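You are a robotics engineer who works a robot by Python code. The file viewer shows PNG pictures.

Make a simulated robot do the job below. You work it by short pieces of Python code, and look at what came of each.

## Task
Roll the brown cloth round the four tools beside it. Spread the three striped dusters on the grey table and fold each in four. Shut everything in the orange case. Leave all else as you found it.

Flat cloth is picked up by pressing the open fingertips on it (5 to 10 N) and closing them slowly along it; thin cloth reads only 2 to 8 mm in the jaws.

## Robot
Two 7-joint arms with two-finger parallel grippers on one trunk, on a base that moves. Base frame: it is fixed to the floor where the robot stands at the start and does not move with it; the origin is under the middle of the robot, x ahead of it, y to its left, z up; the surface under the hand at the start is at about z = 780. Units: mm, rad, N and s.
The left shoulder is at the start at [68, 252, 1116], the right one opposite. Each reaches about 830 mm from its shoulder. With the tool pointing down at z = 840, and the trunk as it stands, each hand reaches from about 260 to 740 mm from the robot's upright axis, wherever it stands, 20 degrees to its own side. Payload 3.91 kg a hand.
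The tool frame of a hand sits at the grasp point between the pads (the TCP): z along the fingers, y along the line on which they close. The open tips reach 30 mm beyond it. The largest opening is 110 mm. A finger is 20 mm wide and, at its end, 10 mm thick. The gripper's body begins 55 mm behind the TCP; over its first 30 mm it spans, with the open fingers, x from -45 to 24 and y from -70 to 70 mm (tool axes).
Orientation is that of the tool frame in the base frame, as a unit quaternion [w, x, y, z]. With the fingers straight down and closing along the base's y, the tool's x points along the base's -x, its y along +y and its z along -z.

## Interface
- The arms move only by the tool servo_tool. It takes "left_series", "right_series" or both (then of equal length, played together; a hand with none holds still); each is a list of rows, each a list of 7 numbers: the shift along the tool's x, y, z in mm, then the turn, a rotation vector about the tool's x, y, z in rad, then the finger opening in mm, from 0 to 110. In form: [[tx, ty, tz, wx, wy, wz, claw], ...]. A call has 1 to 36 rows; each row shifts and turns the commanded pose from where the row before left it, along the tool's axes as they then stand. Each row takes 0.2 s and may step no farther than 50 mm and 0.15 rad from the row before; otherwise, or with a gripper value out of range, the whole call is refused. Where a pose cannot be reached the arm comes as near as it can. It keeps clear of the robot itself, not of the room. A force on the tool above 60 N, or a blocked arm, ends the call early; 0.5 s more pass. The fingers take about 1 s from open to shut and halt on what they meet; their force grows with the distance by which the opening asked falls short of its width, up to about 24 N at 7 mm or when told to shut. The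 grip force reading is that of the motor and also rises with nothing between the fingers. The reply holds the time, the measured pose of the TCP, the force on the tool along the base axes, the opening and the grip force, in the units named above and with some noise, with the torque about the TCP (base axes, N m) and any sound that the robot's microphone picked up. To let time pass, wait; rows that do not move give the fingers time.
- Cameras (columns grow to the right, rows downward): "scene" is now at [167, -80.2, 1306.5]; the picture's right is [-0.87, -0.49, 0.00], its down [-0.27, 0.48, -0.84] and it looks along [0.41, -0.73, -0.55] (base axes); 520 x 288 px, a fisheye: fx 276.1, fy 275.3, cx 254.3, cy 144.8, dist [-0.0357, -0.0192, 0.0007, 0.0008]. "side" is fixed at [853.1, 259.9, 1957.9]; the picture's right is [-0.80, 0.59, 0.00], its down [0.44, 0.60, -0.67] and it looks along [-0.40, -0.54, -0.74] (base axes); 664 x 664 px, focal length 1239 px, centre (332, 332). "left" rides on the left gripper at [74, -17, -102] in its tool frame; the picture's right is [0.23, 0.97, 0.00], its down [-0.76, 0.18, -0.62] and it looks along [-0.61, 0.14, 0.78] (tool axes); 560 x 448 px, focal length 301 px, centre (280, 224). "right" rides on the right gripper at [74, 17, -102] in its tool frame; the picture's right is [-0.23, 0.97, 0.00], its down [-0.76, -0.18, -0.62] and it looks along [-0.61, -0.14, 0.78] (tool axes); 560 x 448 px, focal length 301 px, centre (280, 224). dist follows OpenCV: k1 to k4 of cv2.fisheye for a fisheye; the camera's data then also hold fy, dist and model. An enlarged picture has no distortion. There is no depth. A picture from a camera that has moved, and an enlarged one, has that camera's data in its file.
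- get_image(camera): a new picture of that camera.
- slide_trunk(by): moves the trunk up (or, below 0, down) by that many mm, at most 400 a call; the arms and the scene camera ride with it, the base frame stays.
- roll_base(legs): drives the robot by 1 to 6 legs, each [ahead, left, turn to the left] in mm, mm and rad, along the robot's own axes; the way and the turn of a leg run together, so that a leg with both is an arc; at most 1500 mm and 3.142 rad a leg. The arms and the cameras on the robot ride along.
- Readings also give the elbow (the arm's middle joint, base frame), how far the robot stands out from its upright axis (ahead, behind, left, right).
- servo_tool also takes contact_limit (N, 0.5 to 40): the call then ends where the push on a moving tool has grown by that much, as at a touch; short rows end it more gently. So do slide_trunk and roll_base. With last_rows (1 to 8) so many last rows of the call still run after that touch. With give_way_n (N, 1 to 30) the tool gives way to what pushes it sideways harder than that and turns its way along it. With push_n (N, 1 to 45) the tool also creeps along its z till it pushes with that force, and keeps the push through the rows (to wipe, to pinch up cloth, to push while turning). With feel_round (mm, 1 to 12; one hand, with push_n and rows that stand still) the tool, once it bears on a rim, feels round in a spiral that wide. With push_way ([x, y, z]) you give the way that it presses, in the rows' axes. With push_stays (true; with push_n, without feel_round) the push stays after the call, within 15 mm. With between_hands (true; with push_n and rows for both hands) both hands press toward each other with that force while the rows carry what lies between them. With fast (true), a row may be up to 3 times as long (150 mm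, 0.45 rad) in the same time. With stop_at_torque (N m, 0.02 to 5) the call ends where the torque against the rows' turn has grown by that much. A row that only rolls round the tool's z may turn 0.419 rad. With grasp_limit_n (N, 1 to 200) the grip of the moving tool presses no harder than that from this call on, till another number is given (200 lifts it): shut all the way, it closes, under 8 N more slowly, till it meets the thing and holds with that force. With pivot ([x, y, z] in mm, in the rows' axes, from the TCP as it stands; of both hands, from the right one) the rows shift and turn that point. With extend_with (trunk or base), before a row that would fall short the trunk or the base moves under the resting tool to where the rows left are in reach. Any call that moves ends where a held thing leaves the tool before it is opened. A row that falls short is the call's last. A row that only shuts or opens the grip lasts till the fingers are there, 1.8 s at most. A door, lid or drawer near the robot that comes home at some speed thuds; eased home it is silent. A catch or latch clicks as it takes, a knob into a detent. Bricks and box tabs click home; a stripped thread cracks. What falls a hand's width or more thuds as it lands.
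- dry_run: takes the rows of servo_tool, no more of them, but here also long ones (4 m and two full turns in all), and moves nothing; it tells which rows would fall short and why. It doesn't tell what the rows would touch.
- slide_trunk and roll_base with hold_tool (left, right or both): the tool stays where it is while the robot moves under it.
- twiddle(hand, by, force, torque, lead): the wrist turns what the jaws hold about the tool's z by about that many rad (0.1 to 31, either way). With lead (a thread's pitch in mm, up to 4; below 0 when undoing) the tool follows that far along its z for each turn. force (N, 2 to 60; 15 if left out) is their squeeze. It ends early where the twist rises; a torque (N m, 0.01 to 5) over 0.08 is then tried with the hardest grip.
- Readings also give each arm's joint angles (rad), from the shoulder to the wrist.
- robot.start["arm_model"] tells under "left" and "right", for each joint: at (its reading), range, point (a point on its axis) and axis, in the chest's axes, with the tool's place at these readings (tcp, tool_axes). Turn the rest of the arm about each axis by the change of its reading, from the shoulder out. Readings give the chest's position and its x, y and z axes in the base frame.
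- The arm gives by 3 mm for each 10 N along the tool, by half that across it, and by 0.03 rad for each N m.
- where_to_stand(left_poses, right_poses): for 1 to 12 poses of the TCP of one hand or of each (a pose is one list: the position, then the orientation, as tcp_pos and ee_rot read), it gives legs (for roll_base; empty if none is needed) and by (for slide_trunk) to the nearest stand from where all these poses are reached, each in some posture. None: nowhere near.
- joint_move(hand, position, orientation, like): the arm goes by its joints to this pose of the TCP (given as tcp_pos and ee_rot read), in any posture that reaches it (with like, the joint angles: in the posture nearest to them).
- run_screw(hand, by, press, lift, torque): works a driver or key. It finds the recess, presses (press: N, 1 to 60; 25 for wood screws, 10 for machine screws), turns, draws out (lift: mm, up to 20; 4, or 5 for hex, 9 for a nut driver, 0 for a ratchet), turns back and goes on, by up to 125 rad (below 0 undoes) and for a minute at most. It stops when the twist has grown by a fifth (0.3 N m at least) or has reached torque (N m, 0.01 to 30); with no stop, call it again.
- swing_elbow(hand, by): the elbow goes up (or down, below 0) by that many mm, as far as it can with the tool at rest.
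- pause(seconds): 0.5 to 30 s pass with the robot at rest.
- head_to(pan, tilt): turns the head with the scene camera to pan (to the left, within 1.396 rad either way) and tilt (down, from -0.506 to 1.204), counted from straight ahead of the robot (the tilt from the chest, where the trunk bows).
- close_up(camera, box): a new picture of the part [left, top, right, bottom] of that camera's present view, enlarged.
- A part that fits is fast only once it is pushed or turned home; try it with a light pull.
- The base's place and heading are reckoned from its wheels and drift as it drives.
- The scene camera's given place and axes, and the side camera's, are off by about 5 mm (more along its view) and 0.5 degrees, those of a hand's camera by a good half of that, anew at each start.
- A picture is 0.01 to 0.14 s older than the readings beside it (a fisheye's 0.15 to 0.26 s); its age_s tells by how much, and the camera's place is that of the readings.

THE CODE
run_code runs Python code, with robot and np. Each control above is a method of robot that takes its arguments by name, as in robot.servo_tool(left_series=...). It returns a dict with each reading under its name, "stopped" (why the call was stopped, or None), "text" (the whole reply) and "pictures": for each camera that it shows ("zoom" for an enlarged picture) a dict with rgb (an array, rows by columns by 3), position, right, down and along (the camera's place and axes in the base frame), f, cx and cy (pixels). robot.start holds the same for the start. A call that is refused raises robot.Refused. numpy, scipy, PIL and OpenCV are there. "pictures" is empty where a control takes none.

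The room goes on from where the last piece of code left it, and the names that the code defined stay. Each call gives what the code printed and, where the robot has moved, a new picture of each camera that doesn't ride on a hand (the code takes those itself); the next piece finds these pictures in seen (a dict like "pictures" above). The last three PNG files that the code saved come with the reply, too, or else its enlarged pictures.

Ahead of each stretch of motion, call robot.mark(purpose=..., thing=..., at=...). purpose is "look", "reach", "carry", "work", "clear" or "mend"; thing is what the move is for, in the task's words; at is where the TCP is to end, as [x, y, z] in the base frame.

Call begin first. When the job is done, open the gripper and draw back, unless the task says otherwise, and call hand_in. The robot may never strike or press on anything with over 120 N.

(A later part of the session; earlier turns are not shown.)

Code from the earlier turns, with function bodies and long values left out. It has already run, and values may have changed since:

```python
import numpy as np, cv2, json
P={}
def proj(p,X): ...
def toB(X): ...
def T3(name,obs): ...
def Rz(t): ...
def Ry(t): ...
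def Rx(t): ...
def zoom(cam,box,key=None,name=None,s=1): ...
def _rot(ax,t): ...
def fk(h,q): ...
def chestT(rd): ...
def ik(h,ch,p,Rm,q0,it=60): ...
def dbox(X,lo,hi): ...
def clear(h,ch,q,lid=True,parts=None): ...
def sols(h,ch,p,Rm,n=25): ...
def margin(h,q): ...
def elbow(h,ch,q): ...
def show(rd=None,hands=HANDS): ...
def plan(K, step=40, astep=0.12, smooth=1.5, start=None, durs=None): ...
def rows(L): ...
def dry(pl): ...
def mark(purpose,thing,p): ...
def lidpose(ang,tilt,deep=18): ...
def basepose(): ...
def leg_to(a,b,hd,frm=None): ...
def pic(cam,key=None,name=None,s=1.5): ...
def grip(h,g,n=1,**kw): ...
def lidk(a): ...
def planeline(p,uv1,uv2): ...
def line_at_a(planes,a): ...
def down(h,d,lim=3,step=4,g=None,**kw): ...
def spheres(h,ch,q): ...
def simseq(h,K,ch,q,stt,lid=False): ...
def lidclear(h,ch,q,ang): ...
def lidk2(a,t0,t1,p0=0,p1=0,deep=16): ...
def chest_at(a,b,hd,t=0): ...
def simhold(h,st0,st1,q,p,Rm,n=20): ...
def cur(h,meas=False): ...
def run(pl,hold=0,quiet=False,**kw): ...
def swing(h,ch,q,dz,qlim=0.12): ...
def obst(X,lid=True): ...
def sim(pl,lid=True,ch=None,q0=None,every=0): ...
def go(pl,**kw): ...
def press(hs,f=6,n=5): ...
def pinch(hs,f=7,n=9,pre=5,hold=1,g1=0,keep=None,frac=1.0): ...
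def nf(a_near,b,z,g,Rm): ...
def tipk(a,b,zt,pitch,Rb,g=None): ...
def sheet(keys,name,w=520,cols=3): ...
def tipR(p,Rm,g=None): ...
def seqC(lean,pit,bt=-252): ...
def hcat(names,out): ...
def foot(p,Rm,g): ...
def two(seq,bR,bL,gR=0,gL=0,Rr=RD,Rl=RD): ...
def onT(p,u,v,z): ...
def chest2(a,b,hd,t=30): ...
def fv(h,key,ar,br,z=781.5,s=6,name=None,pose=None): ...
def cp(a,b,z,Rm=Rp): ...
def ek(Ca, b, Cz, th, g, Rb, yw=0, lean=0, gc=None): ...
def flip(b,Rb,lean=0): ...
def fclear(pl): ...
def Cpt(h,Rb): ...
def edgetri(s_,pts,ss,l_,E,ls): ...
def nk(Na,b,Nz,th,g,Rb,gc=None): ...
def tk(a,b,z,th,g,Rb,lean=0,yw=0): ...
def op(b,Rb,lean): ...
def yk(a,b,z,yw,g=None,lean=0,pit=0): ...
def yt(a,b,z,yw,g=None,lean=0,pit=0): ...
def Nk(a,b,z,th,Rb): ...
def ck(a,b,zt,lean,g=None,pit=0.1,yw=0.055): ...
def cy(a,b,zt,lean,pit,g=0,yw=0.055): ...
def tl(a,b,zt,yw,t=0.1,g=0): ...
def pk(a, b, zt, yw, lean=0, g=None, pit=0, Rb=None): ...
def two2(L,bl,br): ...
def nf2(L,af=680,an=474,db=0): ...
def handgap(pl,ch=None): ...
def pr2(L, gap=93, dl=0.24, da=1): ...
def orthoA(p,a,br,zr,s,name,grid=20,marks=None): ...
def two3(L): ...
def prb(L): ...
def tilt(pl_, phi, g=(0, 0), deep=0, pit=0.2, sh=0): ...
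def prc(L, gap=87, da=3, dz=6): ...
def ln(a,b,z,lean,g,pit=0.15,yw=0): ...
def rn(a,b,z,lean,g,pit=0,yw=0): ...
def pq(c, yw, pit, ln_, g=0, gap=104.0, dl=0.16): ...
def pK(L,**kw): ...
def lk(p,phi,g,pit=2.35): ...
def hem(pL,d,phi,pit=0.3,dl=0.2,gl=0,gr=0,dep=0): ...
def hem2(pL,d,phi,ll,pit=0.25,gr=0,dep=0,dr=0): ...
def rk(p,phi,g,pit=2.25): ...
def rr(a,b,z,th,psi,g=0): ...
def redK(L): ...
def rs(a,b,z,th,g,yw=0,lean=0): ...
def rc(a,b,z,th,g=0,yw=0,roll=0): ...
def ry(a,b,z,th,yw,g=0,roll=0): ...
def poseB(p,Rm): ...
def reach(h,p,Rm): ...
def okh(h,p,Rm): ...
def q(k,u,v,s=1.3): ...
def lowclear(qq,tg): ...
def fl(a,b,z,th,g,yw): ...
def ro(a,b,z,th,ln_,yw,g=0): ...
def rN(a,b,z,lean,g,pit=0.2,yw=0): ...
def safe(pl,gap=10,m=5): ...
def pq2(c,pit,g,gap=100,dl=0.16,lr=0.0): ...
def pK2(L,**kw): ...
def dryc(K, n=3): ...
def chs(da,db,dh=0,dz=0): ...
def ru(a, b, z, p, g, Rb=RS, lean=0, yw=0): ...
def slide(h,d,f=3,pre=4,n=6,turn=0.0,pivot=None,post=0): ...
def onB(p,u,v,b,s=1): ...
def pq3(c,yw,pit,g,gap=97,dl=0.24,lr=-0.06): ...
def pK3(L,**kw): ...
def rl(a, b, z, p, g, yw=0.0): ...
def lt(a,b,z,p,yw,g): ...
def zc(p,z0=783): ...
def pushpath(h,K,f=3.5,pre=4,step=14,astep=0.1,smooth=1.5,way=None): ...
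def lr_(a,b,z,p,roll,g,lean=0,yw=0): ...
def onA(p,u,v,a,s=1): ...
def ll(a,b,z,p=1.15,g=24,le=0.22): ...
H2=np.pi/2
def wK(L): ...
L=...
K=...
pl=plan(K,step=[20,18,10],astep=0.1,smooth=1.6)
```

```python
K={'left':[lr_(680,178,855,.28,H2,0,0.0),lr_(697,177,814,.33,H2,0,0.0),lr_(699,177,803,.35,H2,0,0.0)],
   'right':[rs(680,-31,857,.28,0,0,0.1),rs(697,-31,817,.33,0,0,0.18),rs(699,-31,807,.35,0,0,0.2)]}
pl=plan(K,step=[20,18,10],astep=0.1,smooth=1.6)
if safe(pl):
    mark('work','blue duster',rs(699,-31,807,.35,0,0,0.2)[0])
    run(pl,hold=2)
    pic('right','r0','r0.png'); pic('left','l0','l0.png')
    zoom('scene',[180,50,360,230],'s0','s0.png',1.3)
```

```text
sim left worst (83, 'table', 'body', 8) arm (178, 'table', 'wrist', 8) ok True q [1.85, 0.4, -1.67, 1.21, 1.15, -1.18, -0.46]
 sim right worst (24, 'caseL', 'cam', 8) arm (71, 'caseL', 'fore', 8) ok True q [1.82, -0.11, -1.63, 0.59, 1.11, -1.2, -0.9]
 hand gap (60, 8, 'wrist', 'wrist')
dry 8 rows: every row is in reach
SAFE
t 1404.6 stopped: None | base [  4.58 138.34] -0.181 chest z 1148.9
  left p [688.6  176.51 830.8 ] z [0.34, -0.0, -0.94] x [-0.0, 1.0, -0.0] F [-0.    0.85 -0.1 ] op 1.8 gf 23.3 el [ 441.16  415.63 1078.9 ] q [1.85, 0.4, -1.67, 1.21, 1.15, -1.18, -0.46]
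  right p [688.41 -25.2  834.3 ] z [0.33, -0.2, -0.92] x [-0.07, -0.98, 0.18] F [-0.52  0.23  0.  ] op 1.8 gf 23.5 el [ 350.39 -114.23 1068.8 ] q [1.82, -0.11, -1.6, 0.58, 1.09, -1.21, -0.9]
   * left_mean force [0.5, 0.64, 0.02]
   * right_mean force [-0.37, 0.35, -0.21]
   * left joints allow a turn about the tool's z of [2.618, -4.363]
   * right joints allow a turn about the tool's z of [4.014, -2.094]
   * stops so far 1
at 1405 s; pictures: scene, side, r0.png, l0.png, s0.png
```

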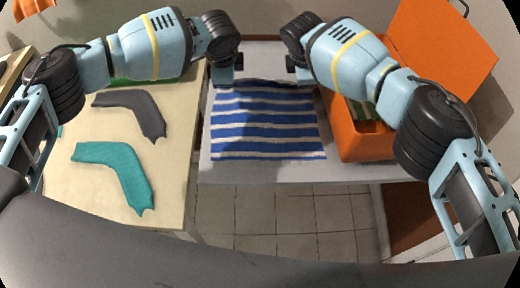

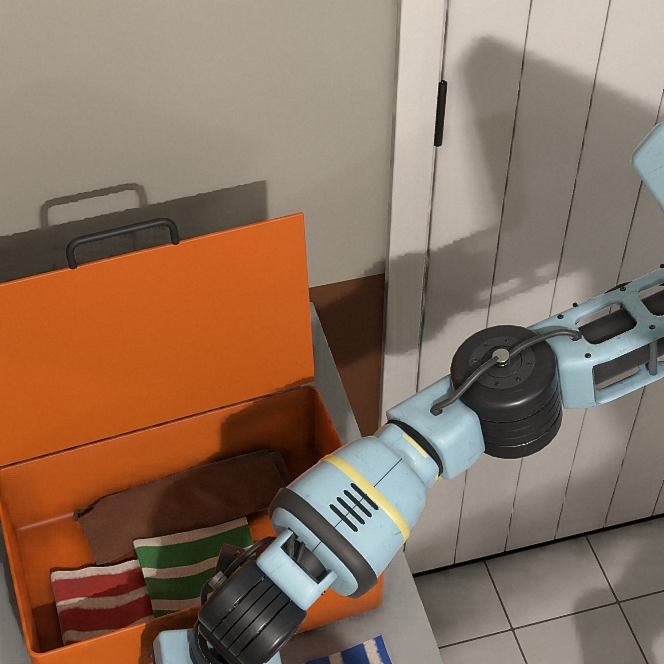

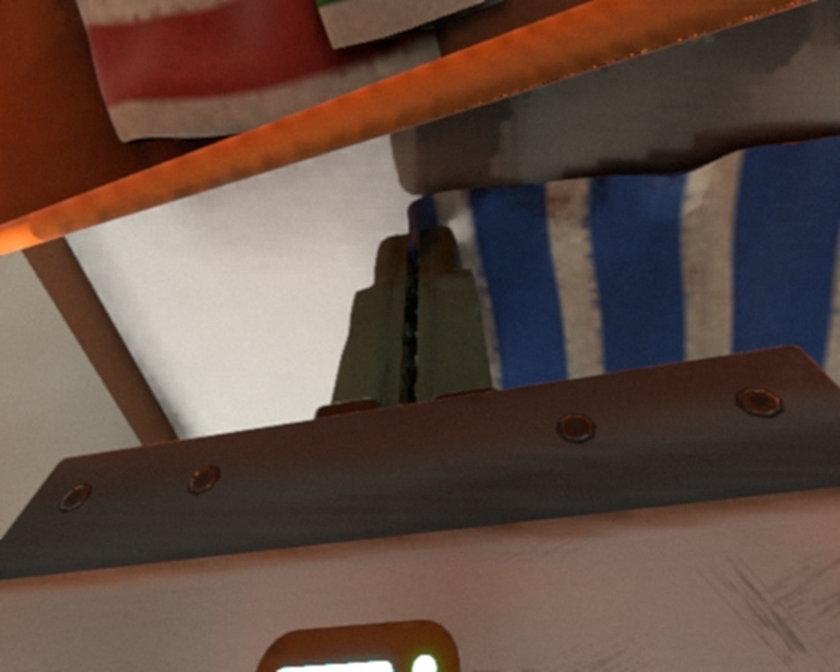

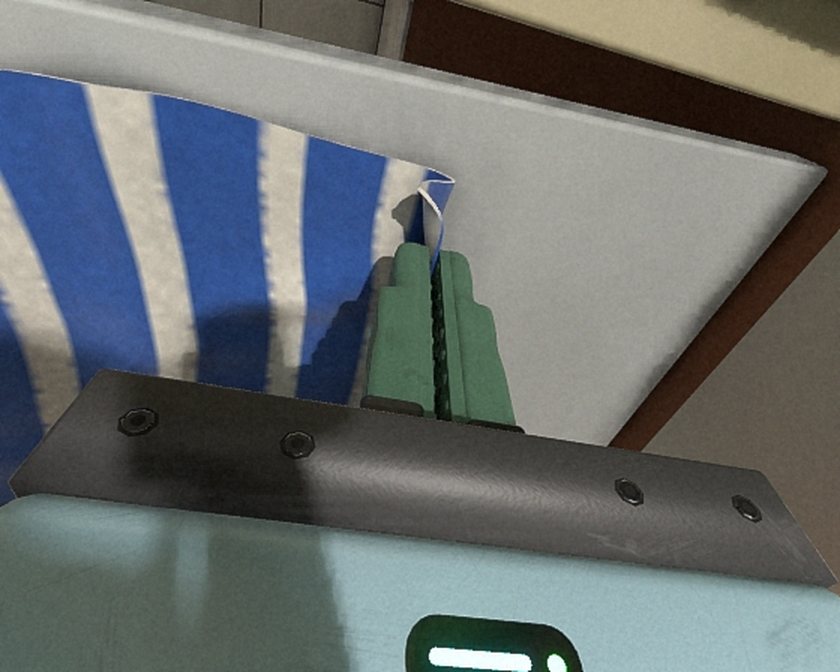

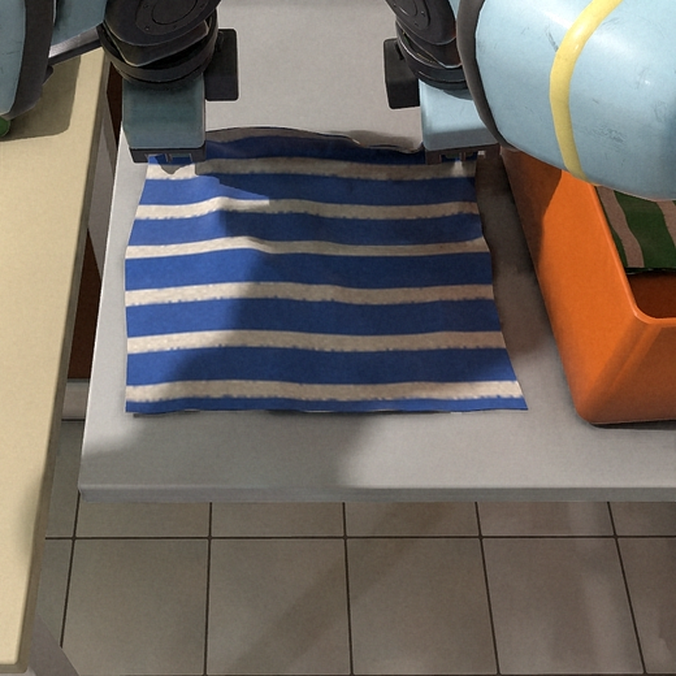

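```python
Ls=[(680,848,.35,176,-32,.12),(645,886,.35,175,-34,.04),(600,897,.42,174,-35,0),(553,886,.62,173,-36,0),(515,858,.84,173,-36,0),(494,826,.98,173,-36,0)]
K={'left':[lr_(a,bl,z,p,H2,0,0.0) for a,z,p,bl,br,le in Ls],'right':[rs(a,br,z,p,0,0,le) for a,z,p,bl,br,le in Ls]}
pl=plan(K,step=[20,22,22,20,18,14],astep=0.09,smooth=1.6)
if safe(pl):
    mark('work','blue duster',K['right'][-1][0])
    run(pl,hold=2)
    pic('right','r0','r0.png'); pic('left','l0','l0.png')
    zoom('scene',[180,50,360,230],'s0','s0.png',1.3)
```

```text
sim left worst (60, 'table', 'body', 18) arm (129, 'cream', 'fore', 18) ok True q [1.79, 0.45, -2.03, 2.22, 0.19, -1.8, 0.54]
 sim right worst (24, 'caseL', 'cam', 0) arm (70, 'caseL', 'fore', 0) ok True q [1.61, 0.6, -1.79, 2.16, 0.02, -1.39, 0.08]
 hand gap (61, 0, 'wrist', 'wrist')
dry 18 rows: every row is in reach
SAFE
t 1408.7 stopped: None | base [  4.58 138.34] -0.181 chest z 1148.8
  left p [469.42 172.84 842.  ] z [0.83, -0.0, -0.55] x [-0.0, 1.0, -0.0] F [ 1.08  1.37 -0.3 ] op 1.8 gf 24.0 el [ 430.7   437.55 1051.  ] q [1.79, 0.45, -2.04, 2.22, 0.19, -1.8, 0.55]
  right p [469.13 -36.5  842.1 ] z [0.83, -0.0, -0.55] x [-0.0, -1.0, 0.0] F [-0.53  0.55 -0.2 ] op 1.8 gf 24.0 el [ 253.34 -331.55 1017.1 ] q [1.62, 0.6, -1.8, 2.15, 0.02, -1.38, 0.09]
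   * left_mean force [1.57, 0.8, -0.39]
   * right_mean force [-0.23, 0.68, -0.18]
   * left joints allow a turn about the tool's z of [4.189, -4.014]
   * right joints allow a turn about the tool's z of [4.363, -3.84]
   * stops so far 1
at 1409 s; pictures: scene, side, r0.png, l0.png, s0.png
```

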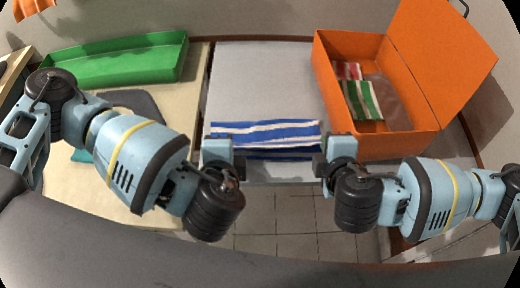

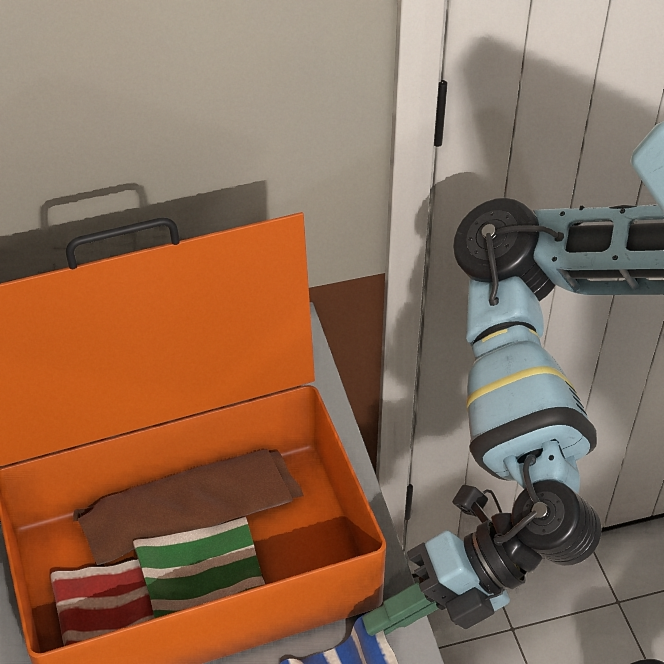

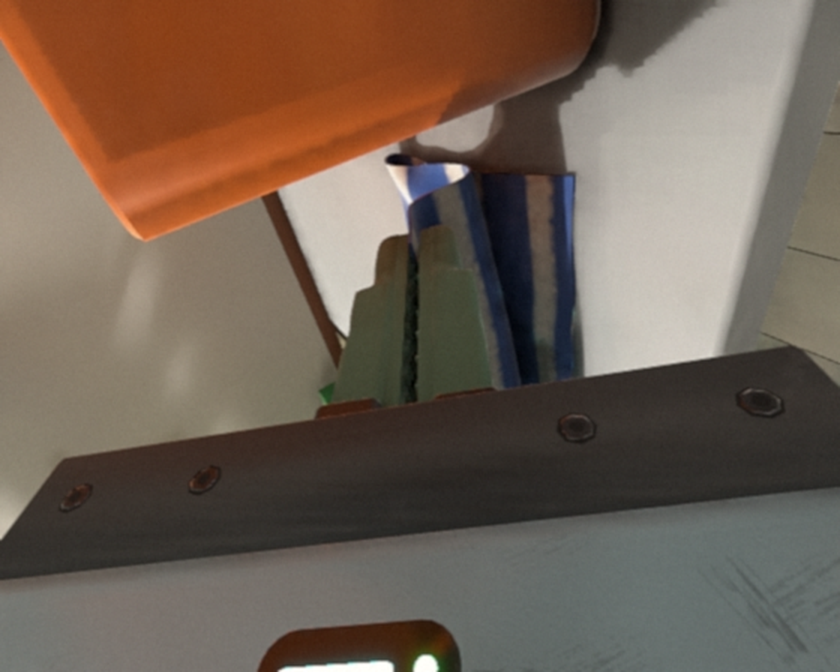

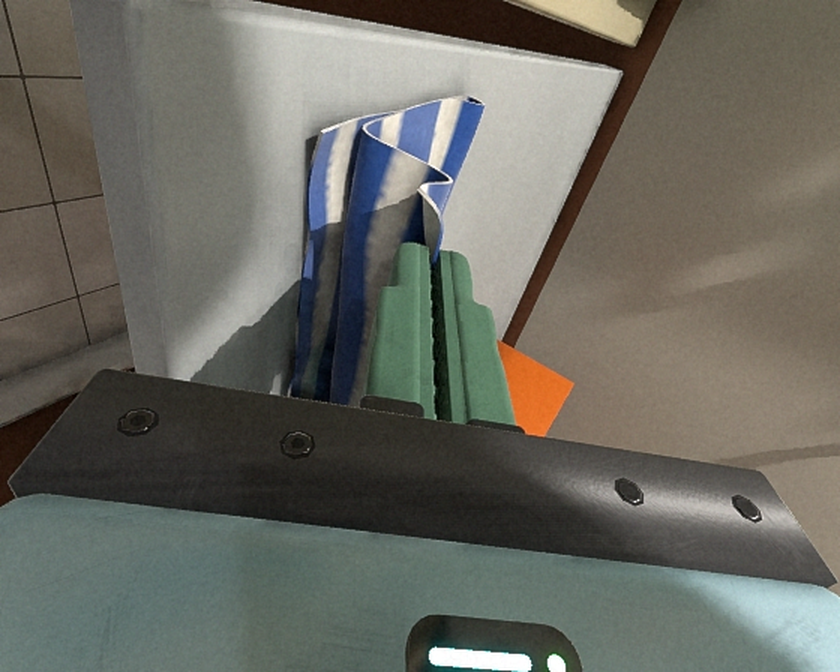

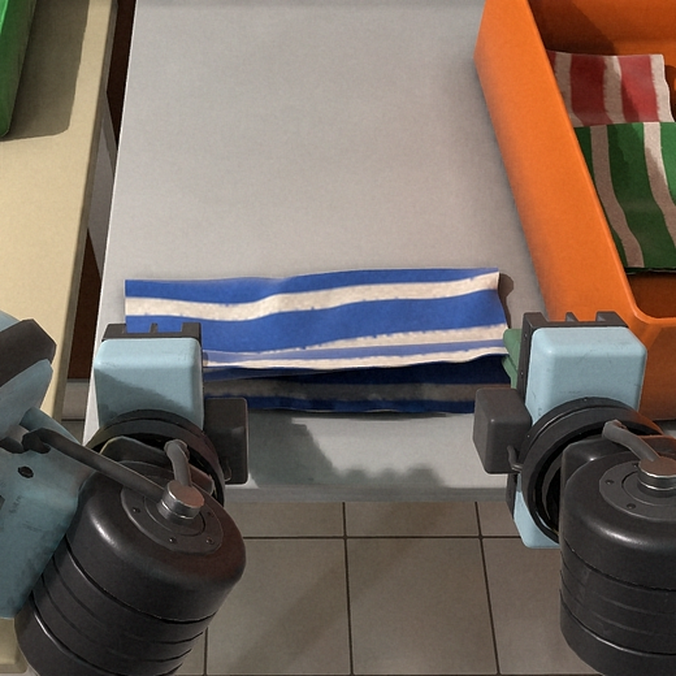

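```python
Ls=[(520,880,.78,173,-36,0),(580,912,.48,174,-35,0),(645,903,.3,174,-35,0),(688,872,.3,174,-35,0.05)]
K={'left':[lr_(a,bl,z,p,H2,0,0.0) for a,z,p,bl,br,le in Ls],'right':[rs(a,br,z,p,0,0,le) for a,z,p,bl,br,le in Ls]}
pl=plan(K,step=[24,24,22,16],astep=0.1,smooth=1.6)
if safe(pl):
    mark('mend','blue duster',K['right'][-1][0])
    run(pl,hold=2)
    pic('right','r0','r0.png'); pic('left','l0','l0.png')
    zoom('scene',[180,50,360,230],'s0','s0.png',1.3)
```

```text
sim left worst (59, 'table', 'body', 0) arm (128, 'cream', 'fore', 0) ok True q [1.97, 0.42, -1.64, 1.29, 1.27, -1.32, -0.47]
 sim right worst (38, 'caseN', 'body', 0) arm (109, 'lid', 'elbow', 9) ok True q [1.92, 0.06, -1.55, 0.83, 1.26, -1.29, -0.93]
 hand gap (91, 15, 'body', 'body')
dry 15 rows: every row is in reach
SAFE
t 1412.2 stopped: None | base [  4.58 138.34] -0.181 chest z 1148.6
  left p [678.64 174.01 900.7 ] z [0.3, -0.0, -0.95] x [-0.0, 1.0, -0.0] F [-0.12  0.6   0.2 ] op 1.8 gf 24.1 el [ 444.22  424.49 1113.  ] q [1.95, 0.42, -1.62, 1.29, 1.25, -1.33, -0.47]
  right p [678.96 -32.43 900.4 ] z [0.29, -0.05, -0.96] x [-0.01, -1.0, 0.05] F [-0.74  0.25 -0.2 ] op 1.8 gf 23.9 el [ 351.74 -169.02 1100.9 ] q [1.92, 0.05, -1.53, 0.82, 1.24, -1.3, -0.94]
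   * left_mean force [0.05, 0.64, 0.0]
   * right_mean force [-0.46, 0.45, -0.19]
   * left joints allow a turn about the tool's z of [2.443, -4.363]
   * right joints allow a turn about the tool's z of [4.014, -2.094]
   * stops so far 1
at 1412 s; pictures: scene, side, r0.png, l0.png, s0.png
```

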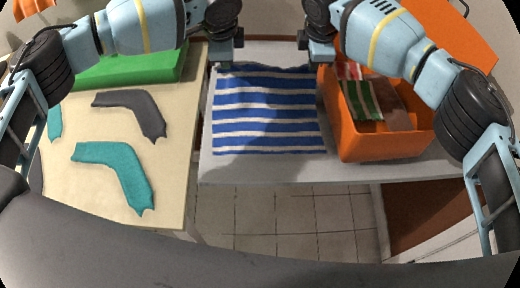

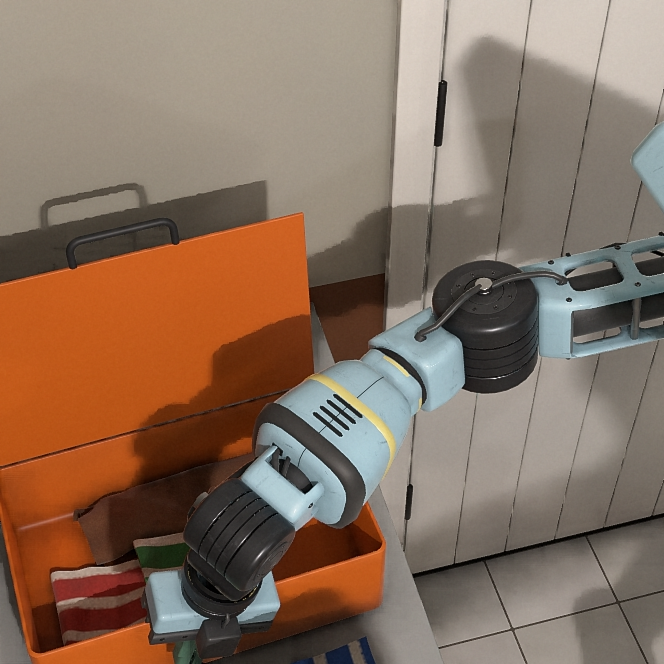

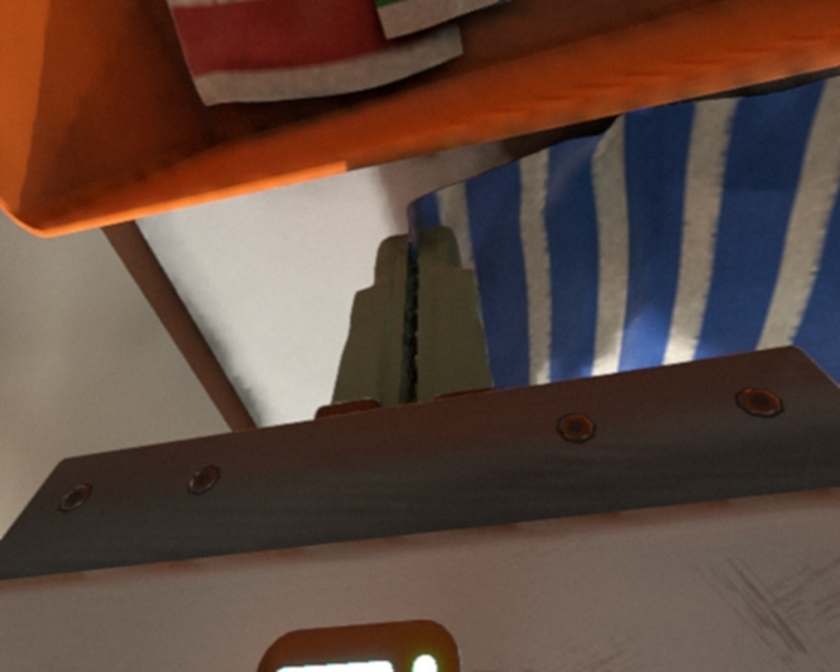

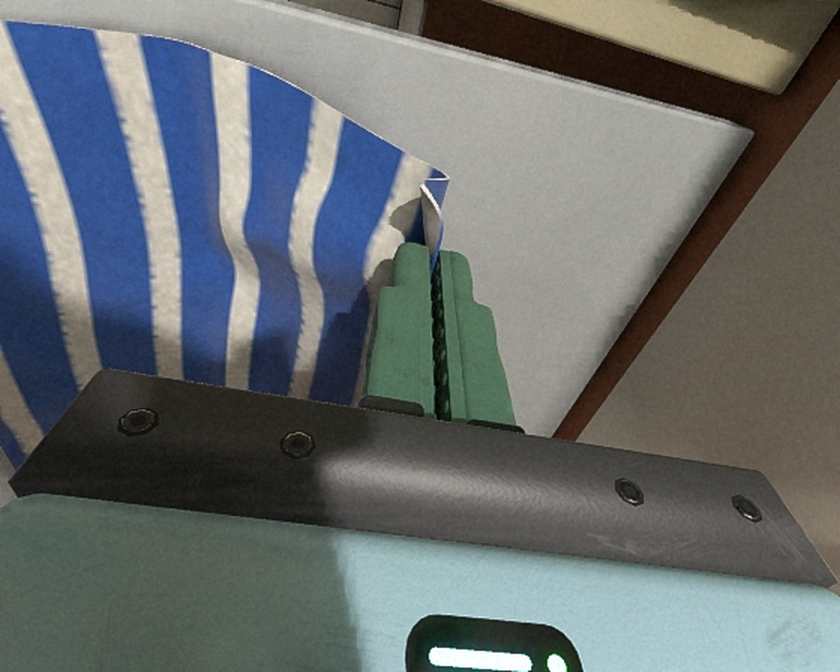

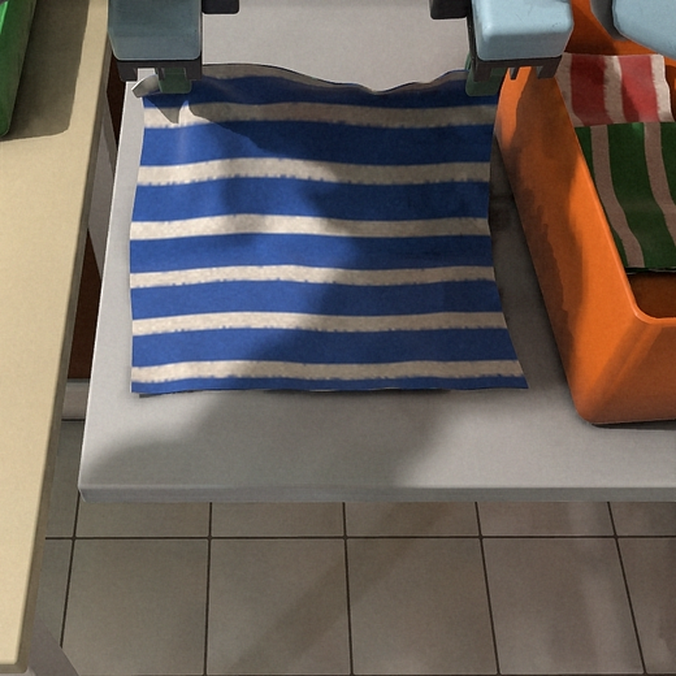

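```python
for nm,uv in [('Ca',(132,392)),('Cb',(528,388)),('mid',(330,391)),('W4near',(300,237))]:
    print(nm,onT(P['s0'],uv[0]/1.3,uv[1]/1.3,782))
Ls=[(663,872,.38,173,-37,0),(627,870,.5,172,-39,0),(588,862,.68,172,-39,0),(548,843,.86,172,-39,0),(512,821,.98,172,-39,0)]
K={'left':[lr_(a,bl,z,p,H2,0,0.0) for a,z,p,bl,br,le in Ls],'right':[rs(a,br,z,p,0,0,le) for a,z,p,bl,br,le in Ls]}
pl=plan(K,step=[16,18,18,16,12],astep=0.08,smooth=1.6)
if safe(pl):
    mark('work','blue duster',K['right'][-1][0])
    run(pl,hold=2)
    pic('right','r0','r0.png'); pic('left','l0','l0.png')
    zoom('scene',[180,50,360,230],'s0','s0.png',1.3)
```

```text
Ca [497.14 199.05 782.  ]
Cb [494.51 -55.2  782.  ]
mid [495.08  72.13 782.  ]
W4near [623.56  86.62 782.  ]
 sim left worst (46, 'table', 'body', 15) arm (123, 'cream', 'fore', 15) ok True q [1.76, 0.48, -1.99, 2.17, 0.17, -1.75, 0.48]
 sim right worst (17, 'caseL', 'body', 8) arm (82, 'caseL', 'wrist', 10) ok True q [1.62, 0.59, -1.78, 2.1, 0.04, -1.33, 0.07]
 hand gap (90, 0, 'body', 'body')
dry 15 rows: every row is in reach
SAFE
t 1415.8 stopped: None | base [  4.58 138.34] -0.181 chest z 1149.5
  left p [486.69 172.13 838.  ] z [0.83, -0.0, -0.56] x [0.0, 1.0, 0.0] F [ 1.22  1.   -0.3 ] op 1.8 gf 24.0 el [ 427.47  446.05 1048.8 ] q [1.77, 0.48, -2.0, 2.17, 0.18, -1.74, 0.49]
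  right p [486.87 -39.28 837.6 ] z [0.83, 0.01, -0.55] x [0.0, -1.0, -0.0] F [-0.51  0.77 -0.4 ] op 1.8 gf 24.0 el [ 254.7  -330.07 1017.1 ] q [1.62, 0.6, -1.78, 2.09, 0.03, -1.32, 0.08]
   * left_mean force [1.37, 0.33, -0.13]
   * right_mean force [-0.29, 0.82, -0.12]
   * left joints allow a turn about the tool's z of [4.014, -4.014]
   * right joints allow a turn about the tool's z of [4.363, -3.84]
   * stops so far 1
at 1416 s; pictures: scene, side, r0.png, l0.png, s0.png
```

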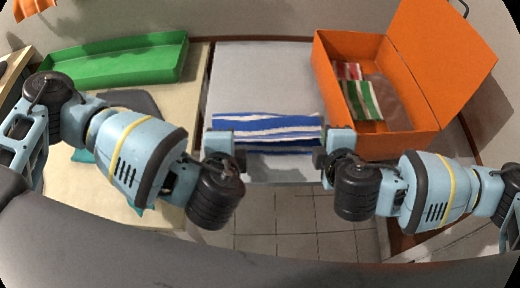

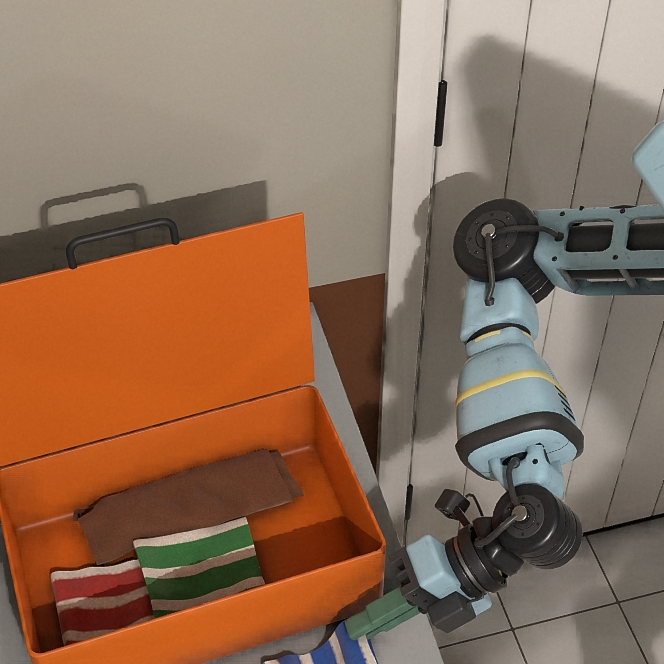

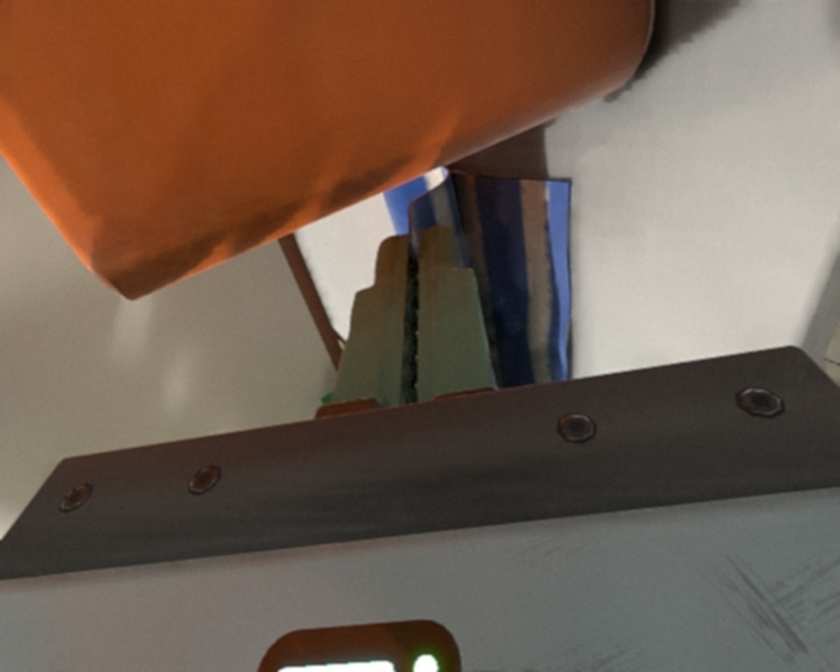

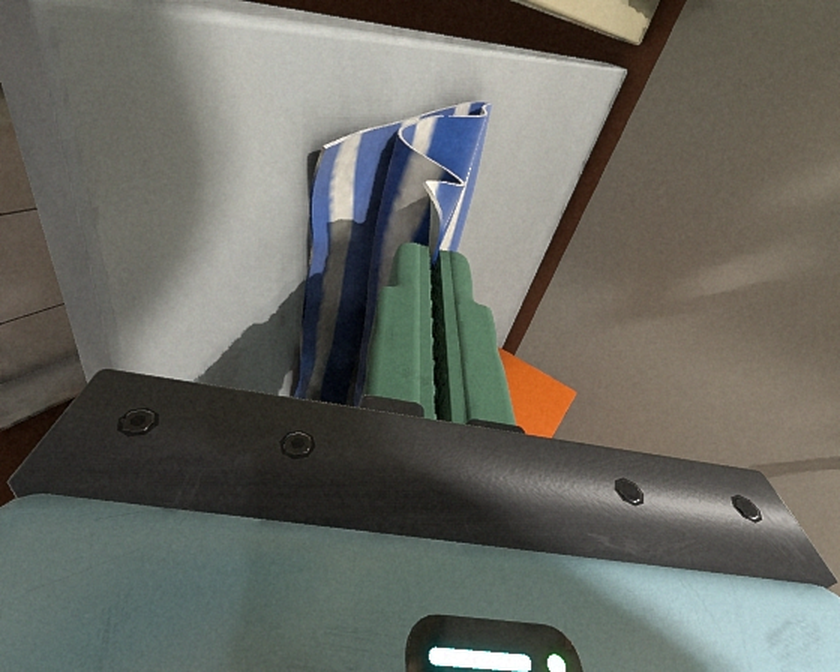

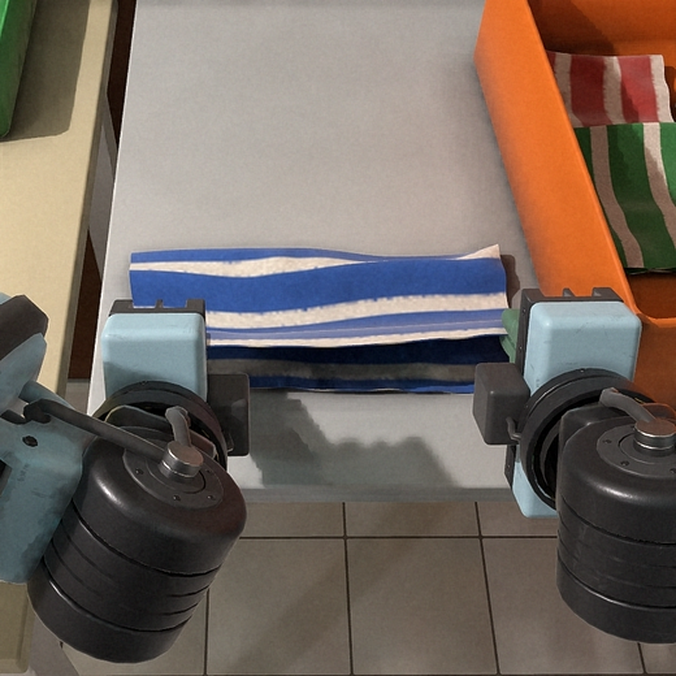

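```python
zoom('left',[200,50,340,162],'l1','l1.png',1.5)
zoom('right',[230,90,400,226],'r1','r1.png',1.5)
zoom('scene',[205,100,330,170],'s1','s1.png',1.7)
```

```text
at 1416 s; pictures: l1.png, r1.png, s1.png
```

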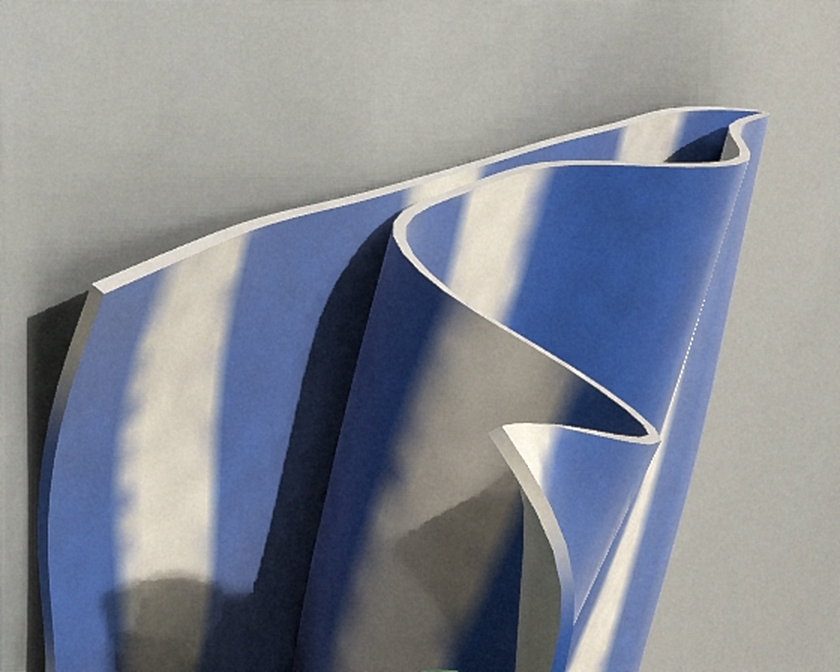

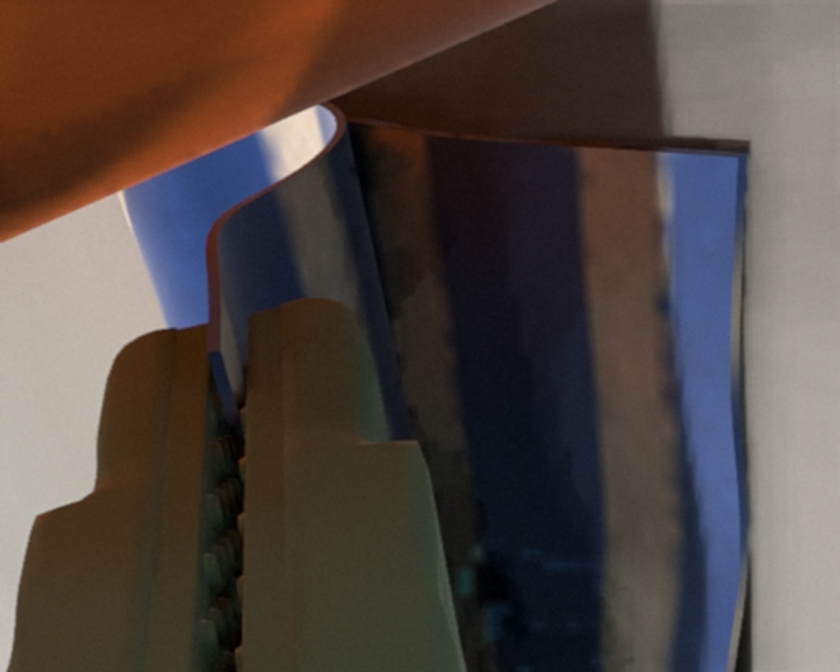

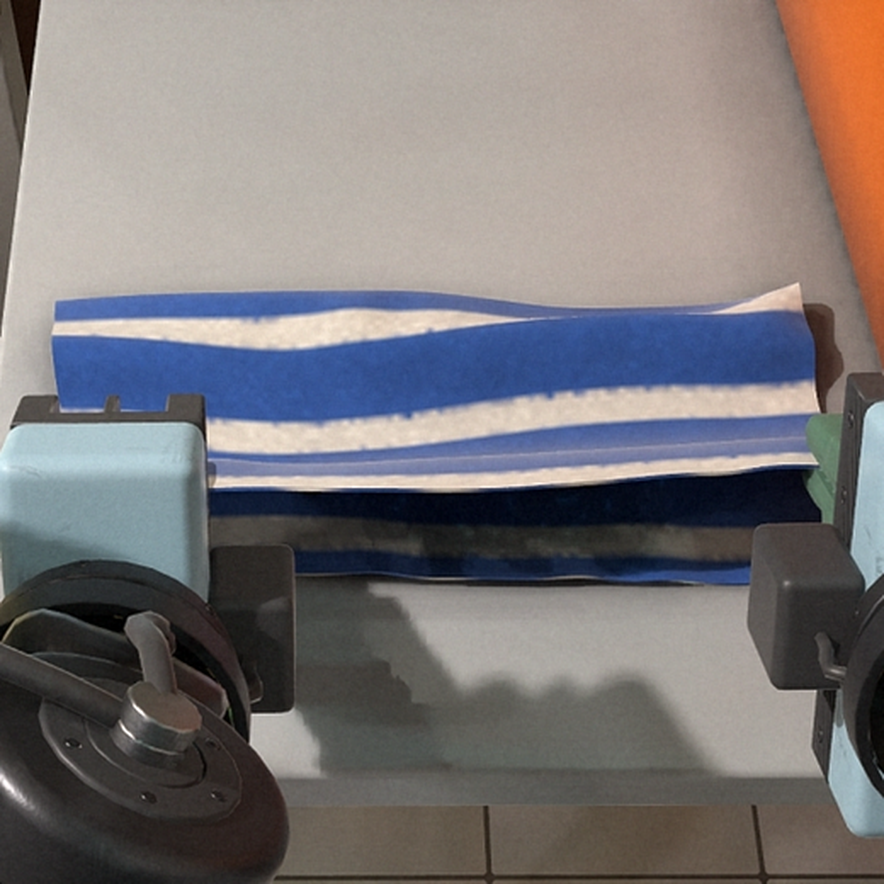

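```python
T3('fold',[q('l1',768,115,1.5),q('s1',55,300,1.7)])
T3('W4 far',[q('l1',735,125,1.5),q('s1',52,322,1.7)])
T3('W4 near',[q('l1',745,160,1.5),q('s1',52,336,1.7)])
T3('W3 far',[q('l1',550,166,1.5),q('s1',62,408,1.7)])
for nm,uv in [('Ca',(97,290)),('W7f',(250,225)),('W6n',(410,187)),('W6f',(487,163)),('W5n',(625,125)),('W5f',(688,110))]:
    print(nm,onT(P['l1'],uv[0]/1.5,uv[1]/1.5,782))
def onbp(p,u,v,b):
    X0=onT(p,u,v,780);X1=onT(p,u,v,850);t=(b-X0[1])/(X1[1]-X0[1]);return X0+t*(X1-X0)
for uv in [(768,115),(735,125),(745,160),(550,166),(470,185),(398,235),(450,295),(575,372),(658,435),(555,427),(498,430)]:
    print(uv,onbp(P['l1'],uv[0]/1.5,uv[1]/1.5,203))
print('Cb',onT(P['r1'],748/1.5,152/1.5,782))
for uv in [(215,352),(215,235),(280,182),(340,135),(325,105),(258,135)]:
    print(uv,onbp(P['r1'],uv[0]/1.5,uv[1]/1.5,-50))
```

```text
fold [609.7  207.09 785.9 ] [0.8 0.8]
W4 far [598.78 207.11 787.2 ] [0.5 0.5]
W4 near [587.47 205.92 794.3 ] [1.1 1.1]
W3 far [566.04 202.91 782.9 ] [1.4 1.4]
Ca [503.18 198.28 782.  ]
W7f [521.22 201.62 782.  ]
W6n [544.28 203.03 782.  ]
W6f [556.95 204.36 782.  ]
W5n [583.41 206.59 782.  ]
W5f [597.5  207.51 782.  ]
(768, 115) [636.64 203.   774.58]
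(735, 125) [623.18 203.   776.5 ]
(745, 160) [606.84 203.   786.4 ]
(550, 166) [570.58 203.   781.33]
(470, 185) [552.72 203.   783.2 ]
(398, 235) [530.24 203.   790.87]
(450, 295) [521.79 203.   802.36]
(575, 372) [517.6  203.   817.21]
(658, 435) [512.83 203.   827.48]
(555, 427) [505.74 203.   822.82]
(498, 430) [500.77 203.   821.15]
Cb [480.41 -59.57 782.  ]
(215, 352) [510.9  -50.   821.47]
(215, 235) [534.73 -50.   806.09]
(280, 182) [539.82 -50.   793.5 ]
(340, 135) [544.43 -50.   781.2 ]
(325, 105) [555.03 -50.   775.73]
(258, 135) [555.61 -50.   785.97]
at 1416 s; pictures: none, as the robot has not moved
```

```python
Ls=[(535,872,.8,172,-38,0),(590,904,.52,173,-37,0),(650,897,.36,174,-36,0),(692,869,.36,174,-36,0.05),(712,843,.42,174,-36,0.14),(720,824,.46,174,-36,0.2)]
K={'left':[lr_(a,bl,z,p,H2,0,0.0) for a,z,p,bl,br,le in Ls],'right':[rs(a,br,z,p,0,0,le) for a,z,p,bl,br,le in Ls]}
pl=plan(K,step=[26,26,24,18,14,10],astep=0.1,smooth=1.5)
if safe(pl,m=12):
    mark('mend','blue duster',K['right'][-1][0])
    run(pl,hold=2)
    pic('right','r0','r0.png'); pic('left','l0','l0.png')
    zoom('scene',[180,50,360,230],'s0','s0.png',1.3)
```

```text
sim left worst (47, 'table', 'body', 0) arm (125, 'cream', 'fore', 0) ok True q [1.88, 0.4, -1.69, 1.23, 1.07, -1.14, -0.4]
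 sim right worst (24, 'caseN', 'body', 1) arm (76, 'caseL', 'fore', 17) ok True q [1.85, -0.08, -1.67, 0.64, 1.08, -1.12, -0.83]
 hand gap (63, 17, 'wrist', 'wrist')
dry 17 rows: every row is in reach
SAFE
t 1419.8 stopped: None | base [  4.58 138.34] -0.181 chest z 1148.0
  left p [707.46 174.15 850.6 ] z [0.44, 0.01, -0.9] x [-0.0, 1.0, 0.01] F [-0.04  0.95  0.  ] op 1.8 gf 23.9 el [ 442.87  414.25 1087.  ] q [1.88, 0.39, -1.68, 1.22, 1.06, -1.16, -0.41]
  right p [707.12 -30.82 850.5 ] z [0.43, -0.2, -0.88] x [-0.09, -0.98, 0.18] F [-0.59  0.42 -0.3 ] op 1.8 gf 23.9 el [ 352.04 -124.19 1076.1 ] q [1.85, -0.09, -1.65, 0.63, 1.05, -1.14, -0.83]
   * left_mean force [0.48, 0.9, -0.07]
   * right_mean force [-0.33, 0.52, -0.4]
   * left joints allow a turn about the tool's z of [2.618, -4.363]
   * right joints allow a turn about the tool's z of [4.014, -2.094]
   * stops so far 1
at 1420 s; pictures: scene, side, r0.png, l0.png, s0.png
```

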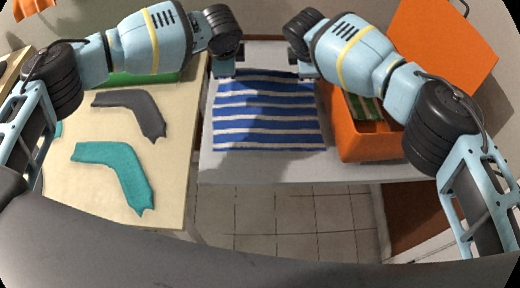

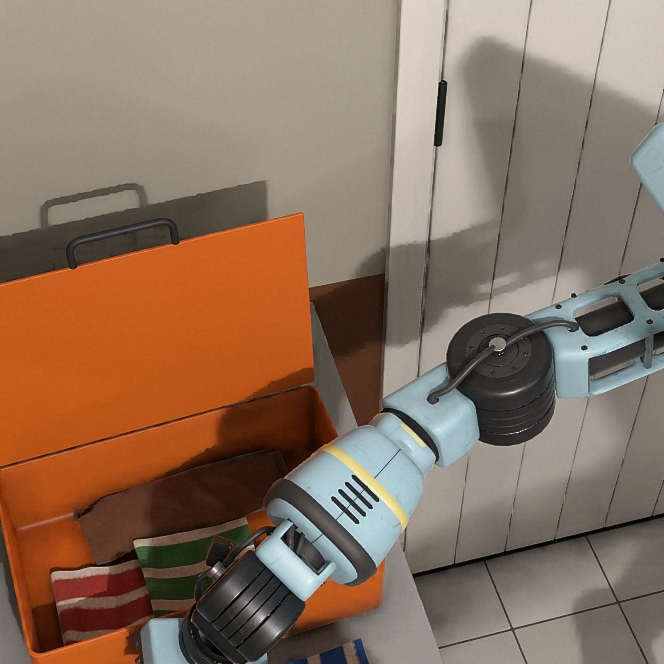

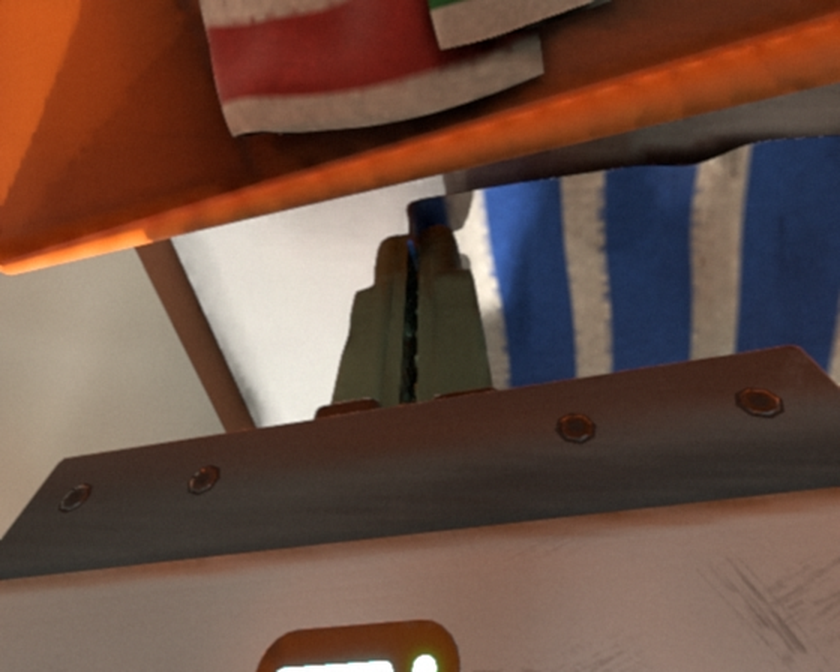

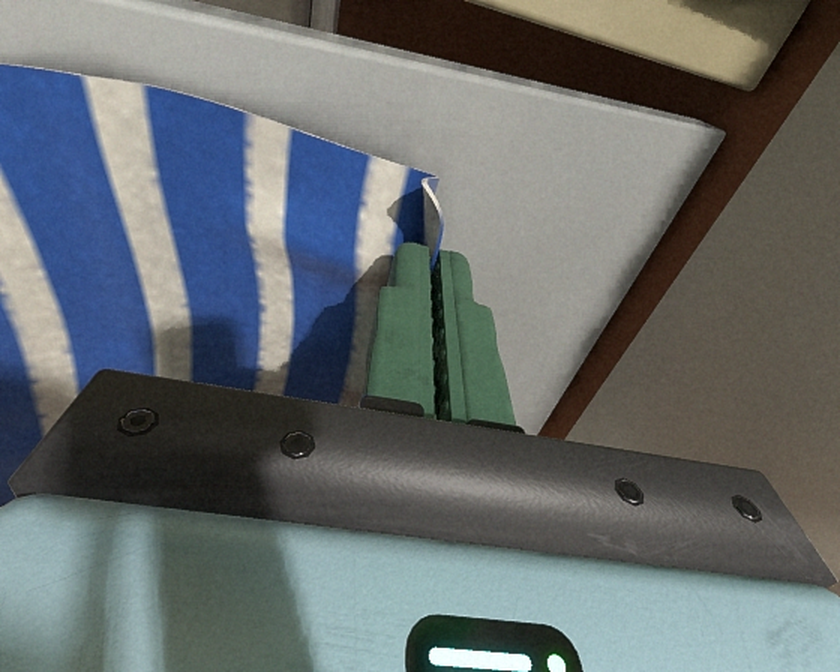

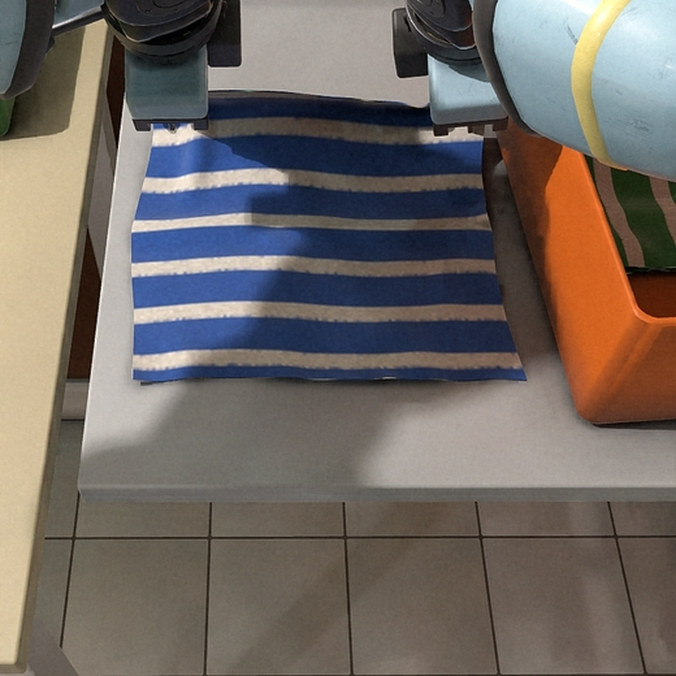

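```python
for nm,uv in [('Ca',(133,379)),('Cb',(527,379)),('mid',(330,378))]:
    print(nm,onT(P['s0'],uv[0]/1.3,uv[1]/1.3,782))
Ls=[(700,843,.46,174,-36,0.17),(668,855,.5,173,-37,0.12),(632,858,.6,172,-38,0.1),(592,852,.76,172,-39,0.1),(565,843,.86,172,-39,0.08)]
K={'left':[lr_(a,bl,z,p,H2,0,0.0) for a,z,p,bl,br,le in Ls],'right':[rs(a,br,z,p,0,0,le) for a,z,p,bl,br,le in Ls]}
pl=plan(K,step=[14,16,16,16,12],astep=0.08,smooth=1.5)
if safe(pl,m=12):
    mark('work','blue duster',K['right'][-1][0])
    run(pl,hold=2)
    pic('right','r0','r0.png'); zoom('left',[160,20,380,196],'l1','l1.png',1.5)
    zoom('scene',[195,70,345,190],'s0','s0.png',1.5)
```

```text
Ca [506.73 198.87 782.  ]
Cb [501.13 -55.49 782.  ]
mid [504.68  71.65 782.  ]
 sim left worst (75, 'table', 'body', 14) arm (157, 'table', 'wrist', 14) ok True q [1.84, 0.55, -1.86, 2.07, 0.39, -1.55, 0.32]
 sim right worst (14, 'caseN', 'cam', 13) arm (75, 'caseL', 'fore', 0) ok True q [1.8, 0.48, -1.78, 1.92, 0.37, -1.31, 0.0]
 hand gap (61, 0, 'wrist', 'wrist')
dry 14 rows: every row is in reach
SAFE
t 1423.0 stopped: None | base [  4.58 138.34] -0.181 chest z 1149.3
  left p [542.05 172.83 862.8 ] z [0.76, -0.0, -0.65] x [0.0, 1.0, -0.01] F [ 1.05  0.61 -0.4 ] op 1.8 gf 24.1 el [ 428.46  468.79 1073.  ] q [1.84, 0.55, -1.86, 2.07, 0.39, -1.55, 0.32]
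  right p [542.63 -36.82 861.9 ] z [0.75, -0.08, -0.65] x [-0.06, -1.0, 0.06] F [-0.54  0.86 -0.3 ] op 1.8 gf 24.1 el [ 296.02 -300.58 1066.  ] q [1.81, 0.48, -1.8, 1.91, 0.38, -1.31, 0.01]
   * left_mean force [1.2, 0.61, -0.04]
   * right_mean force [-0.33, 0.95, -0.2]
   * left joints allow a turn about the tool's z of [3.84, -4.189]
   * right joints allow a turn about the tool's z of [4.363, -3.665]
   * stops so far 1
at 1423 s; pictures: scene, side, r0.png, l1.png, s0.png
```

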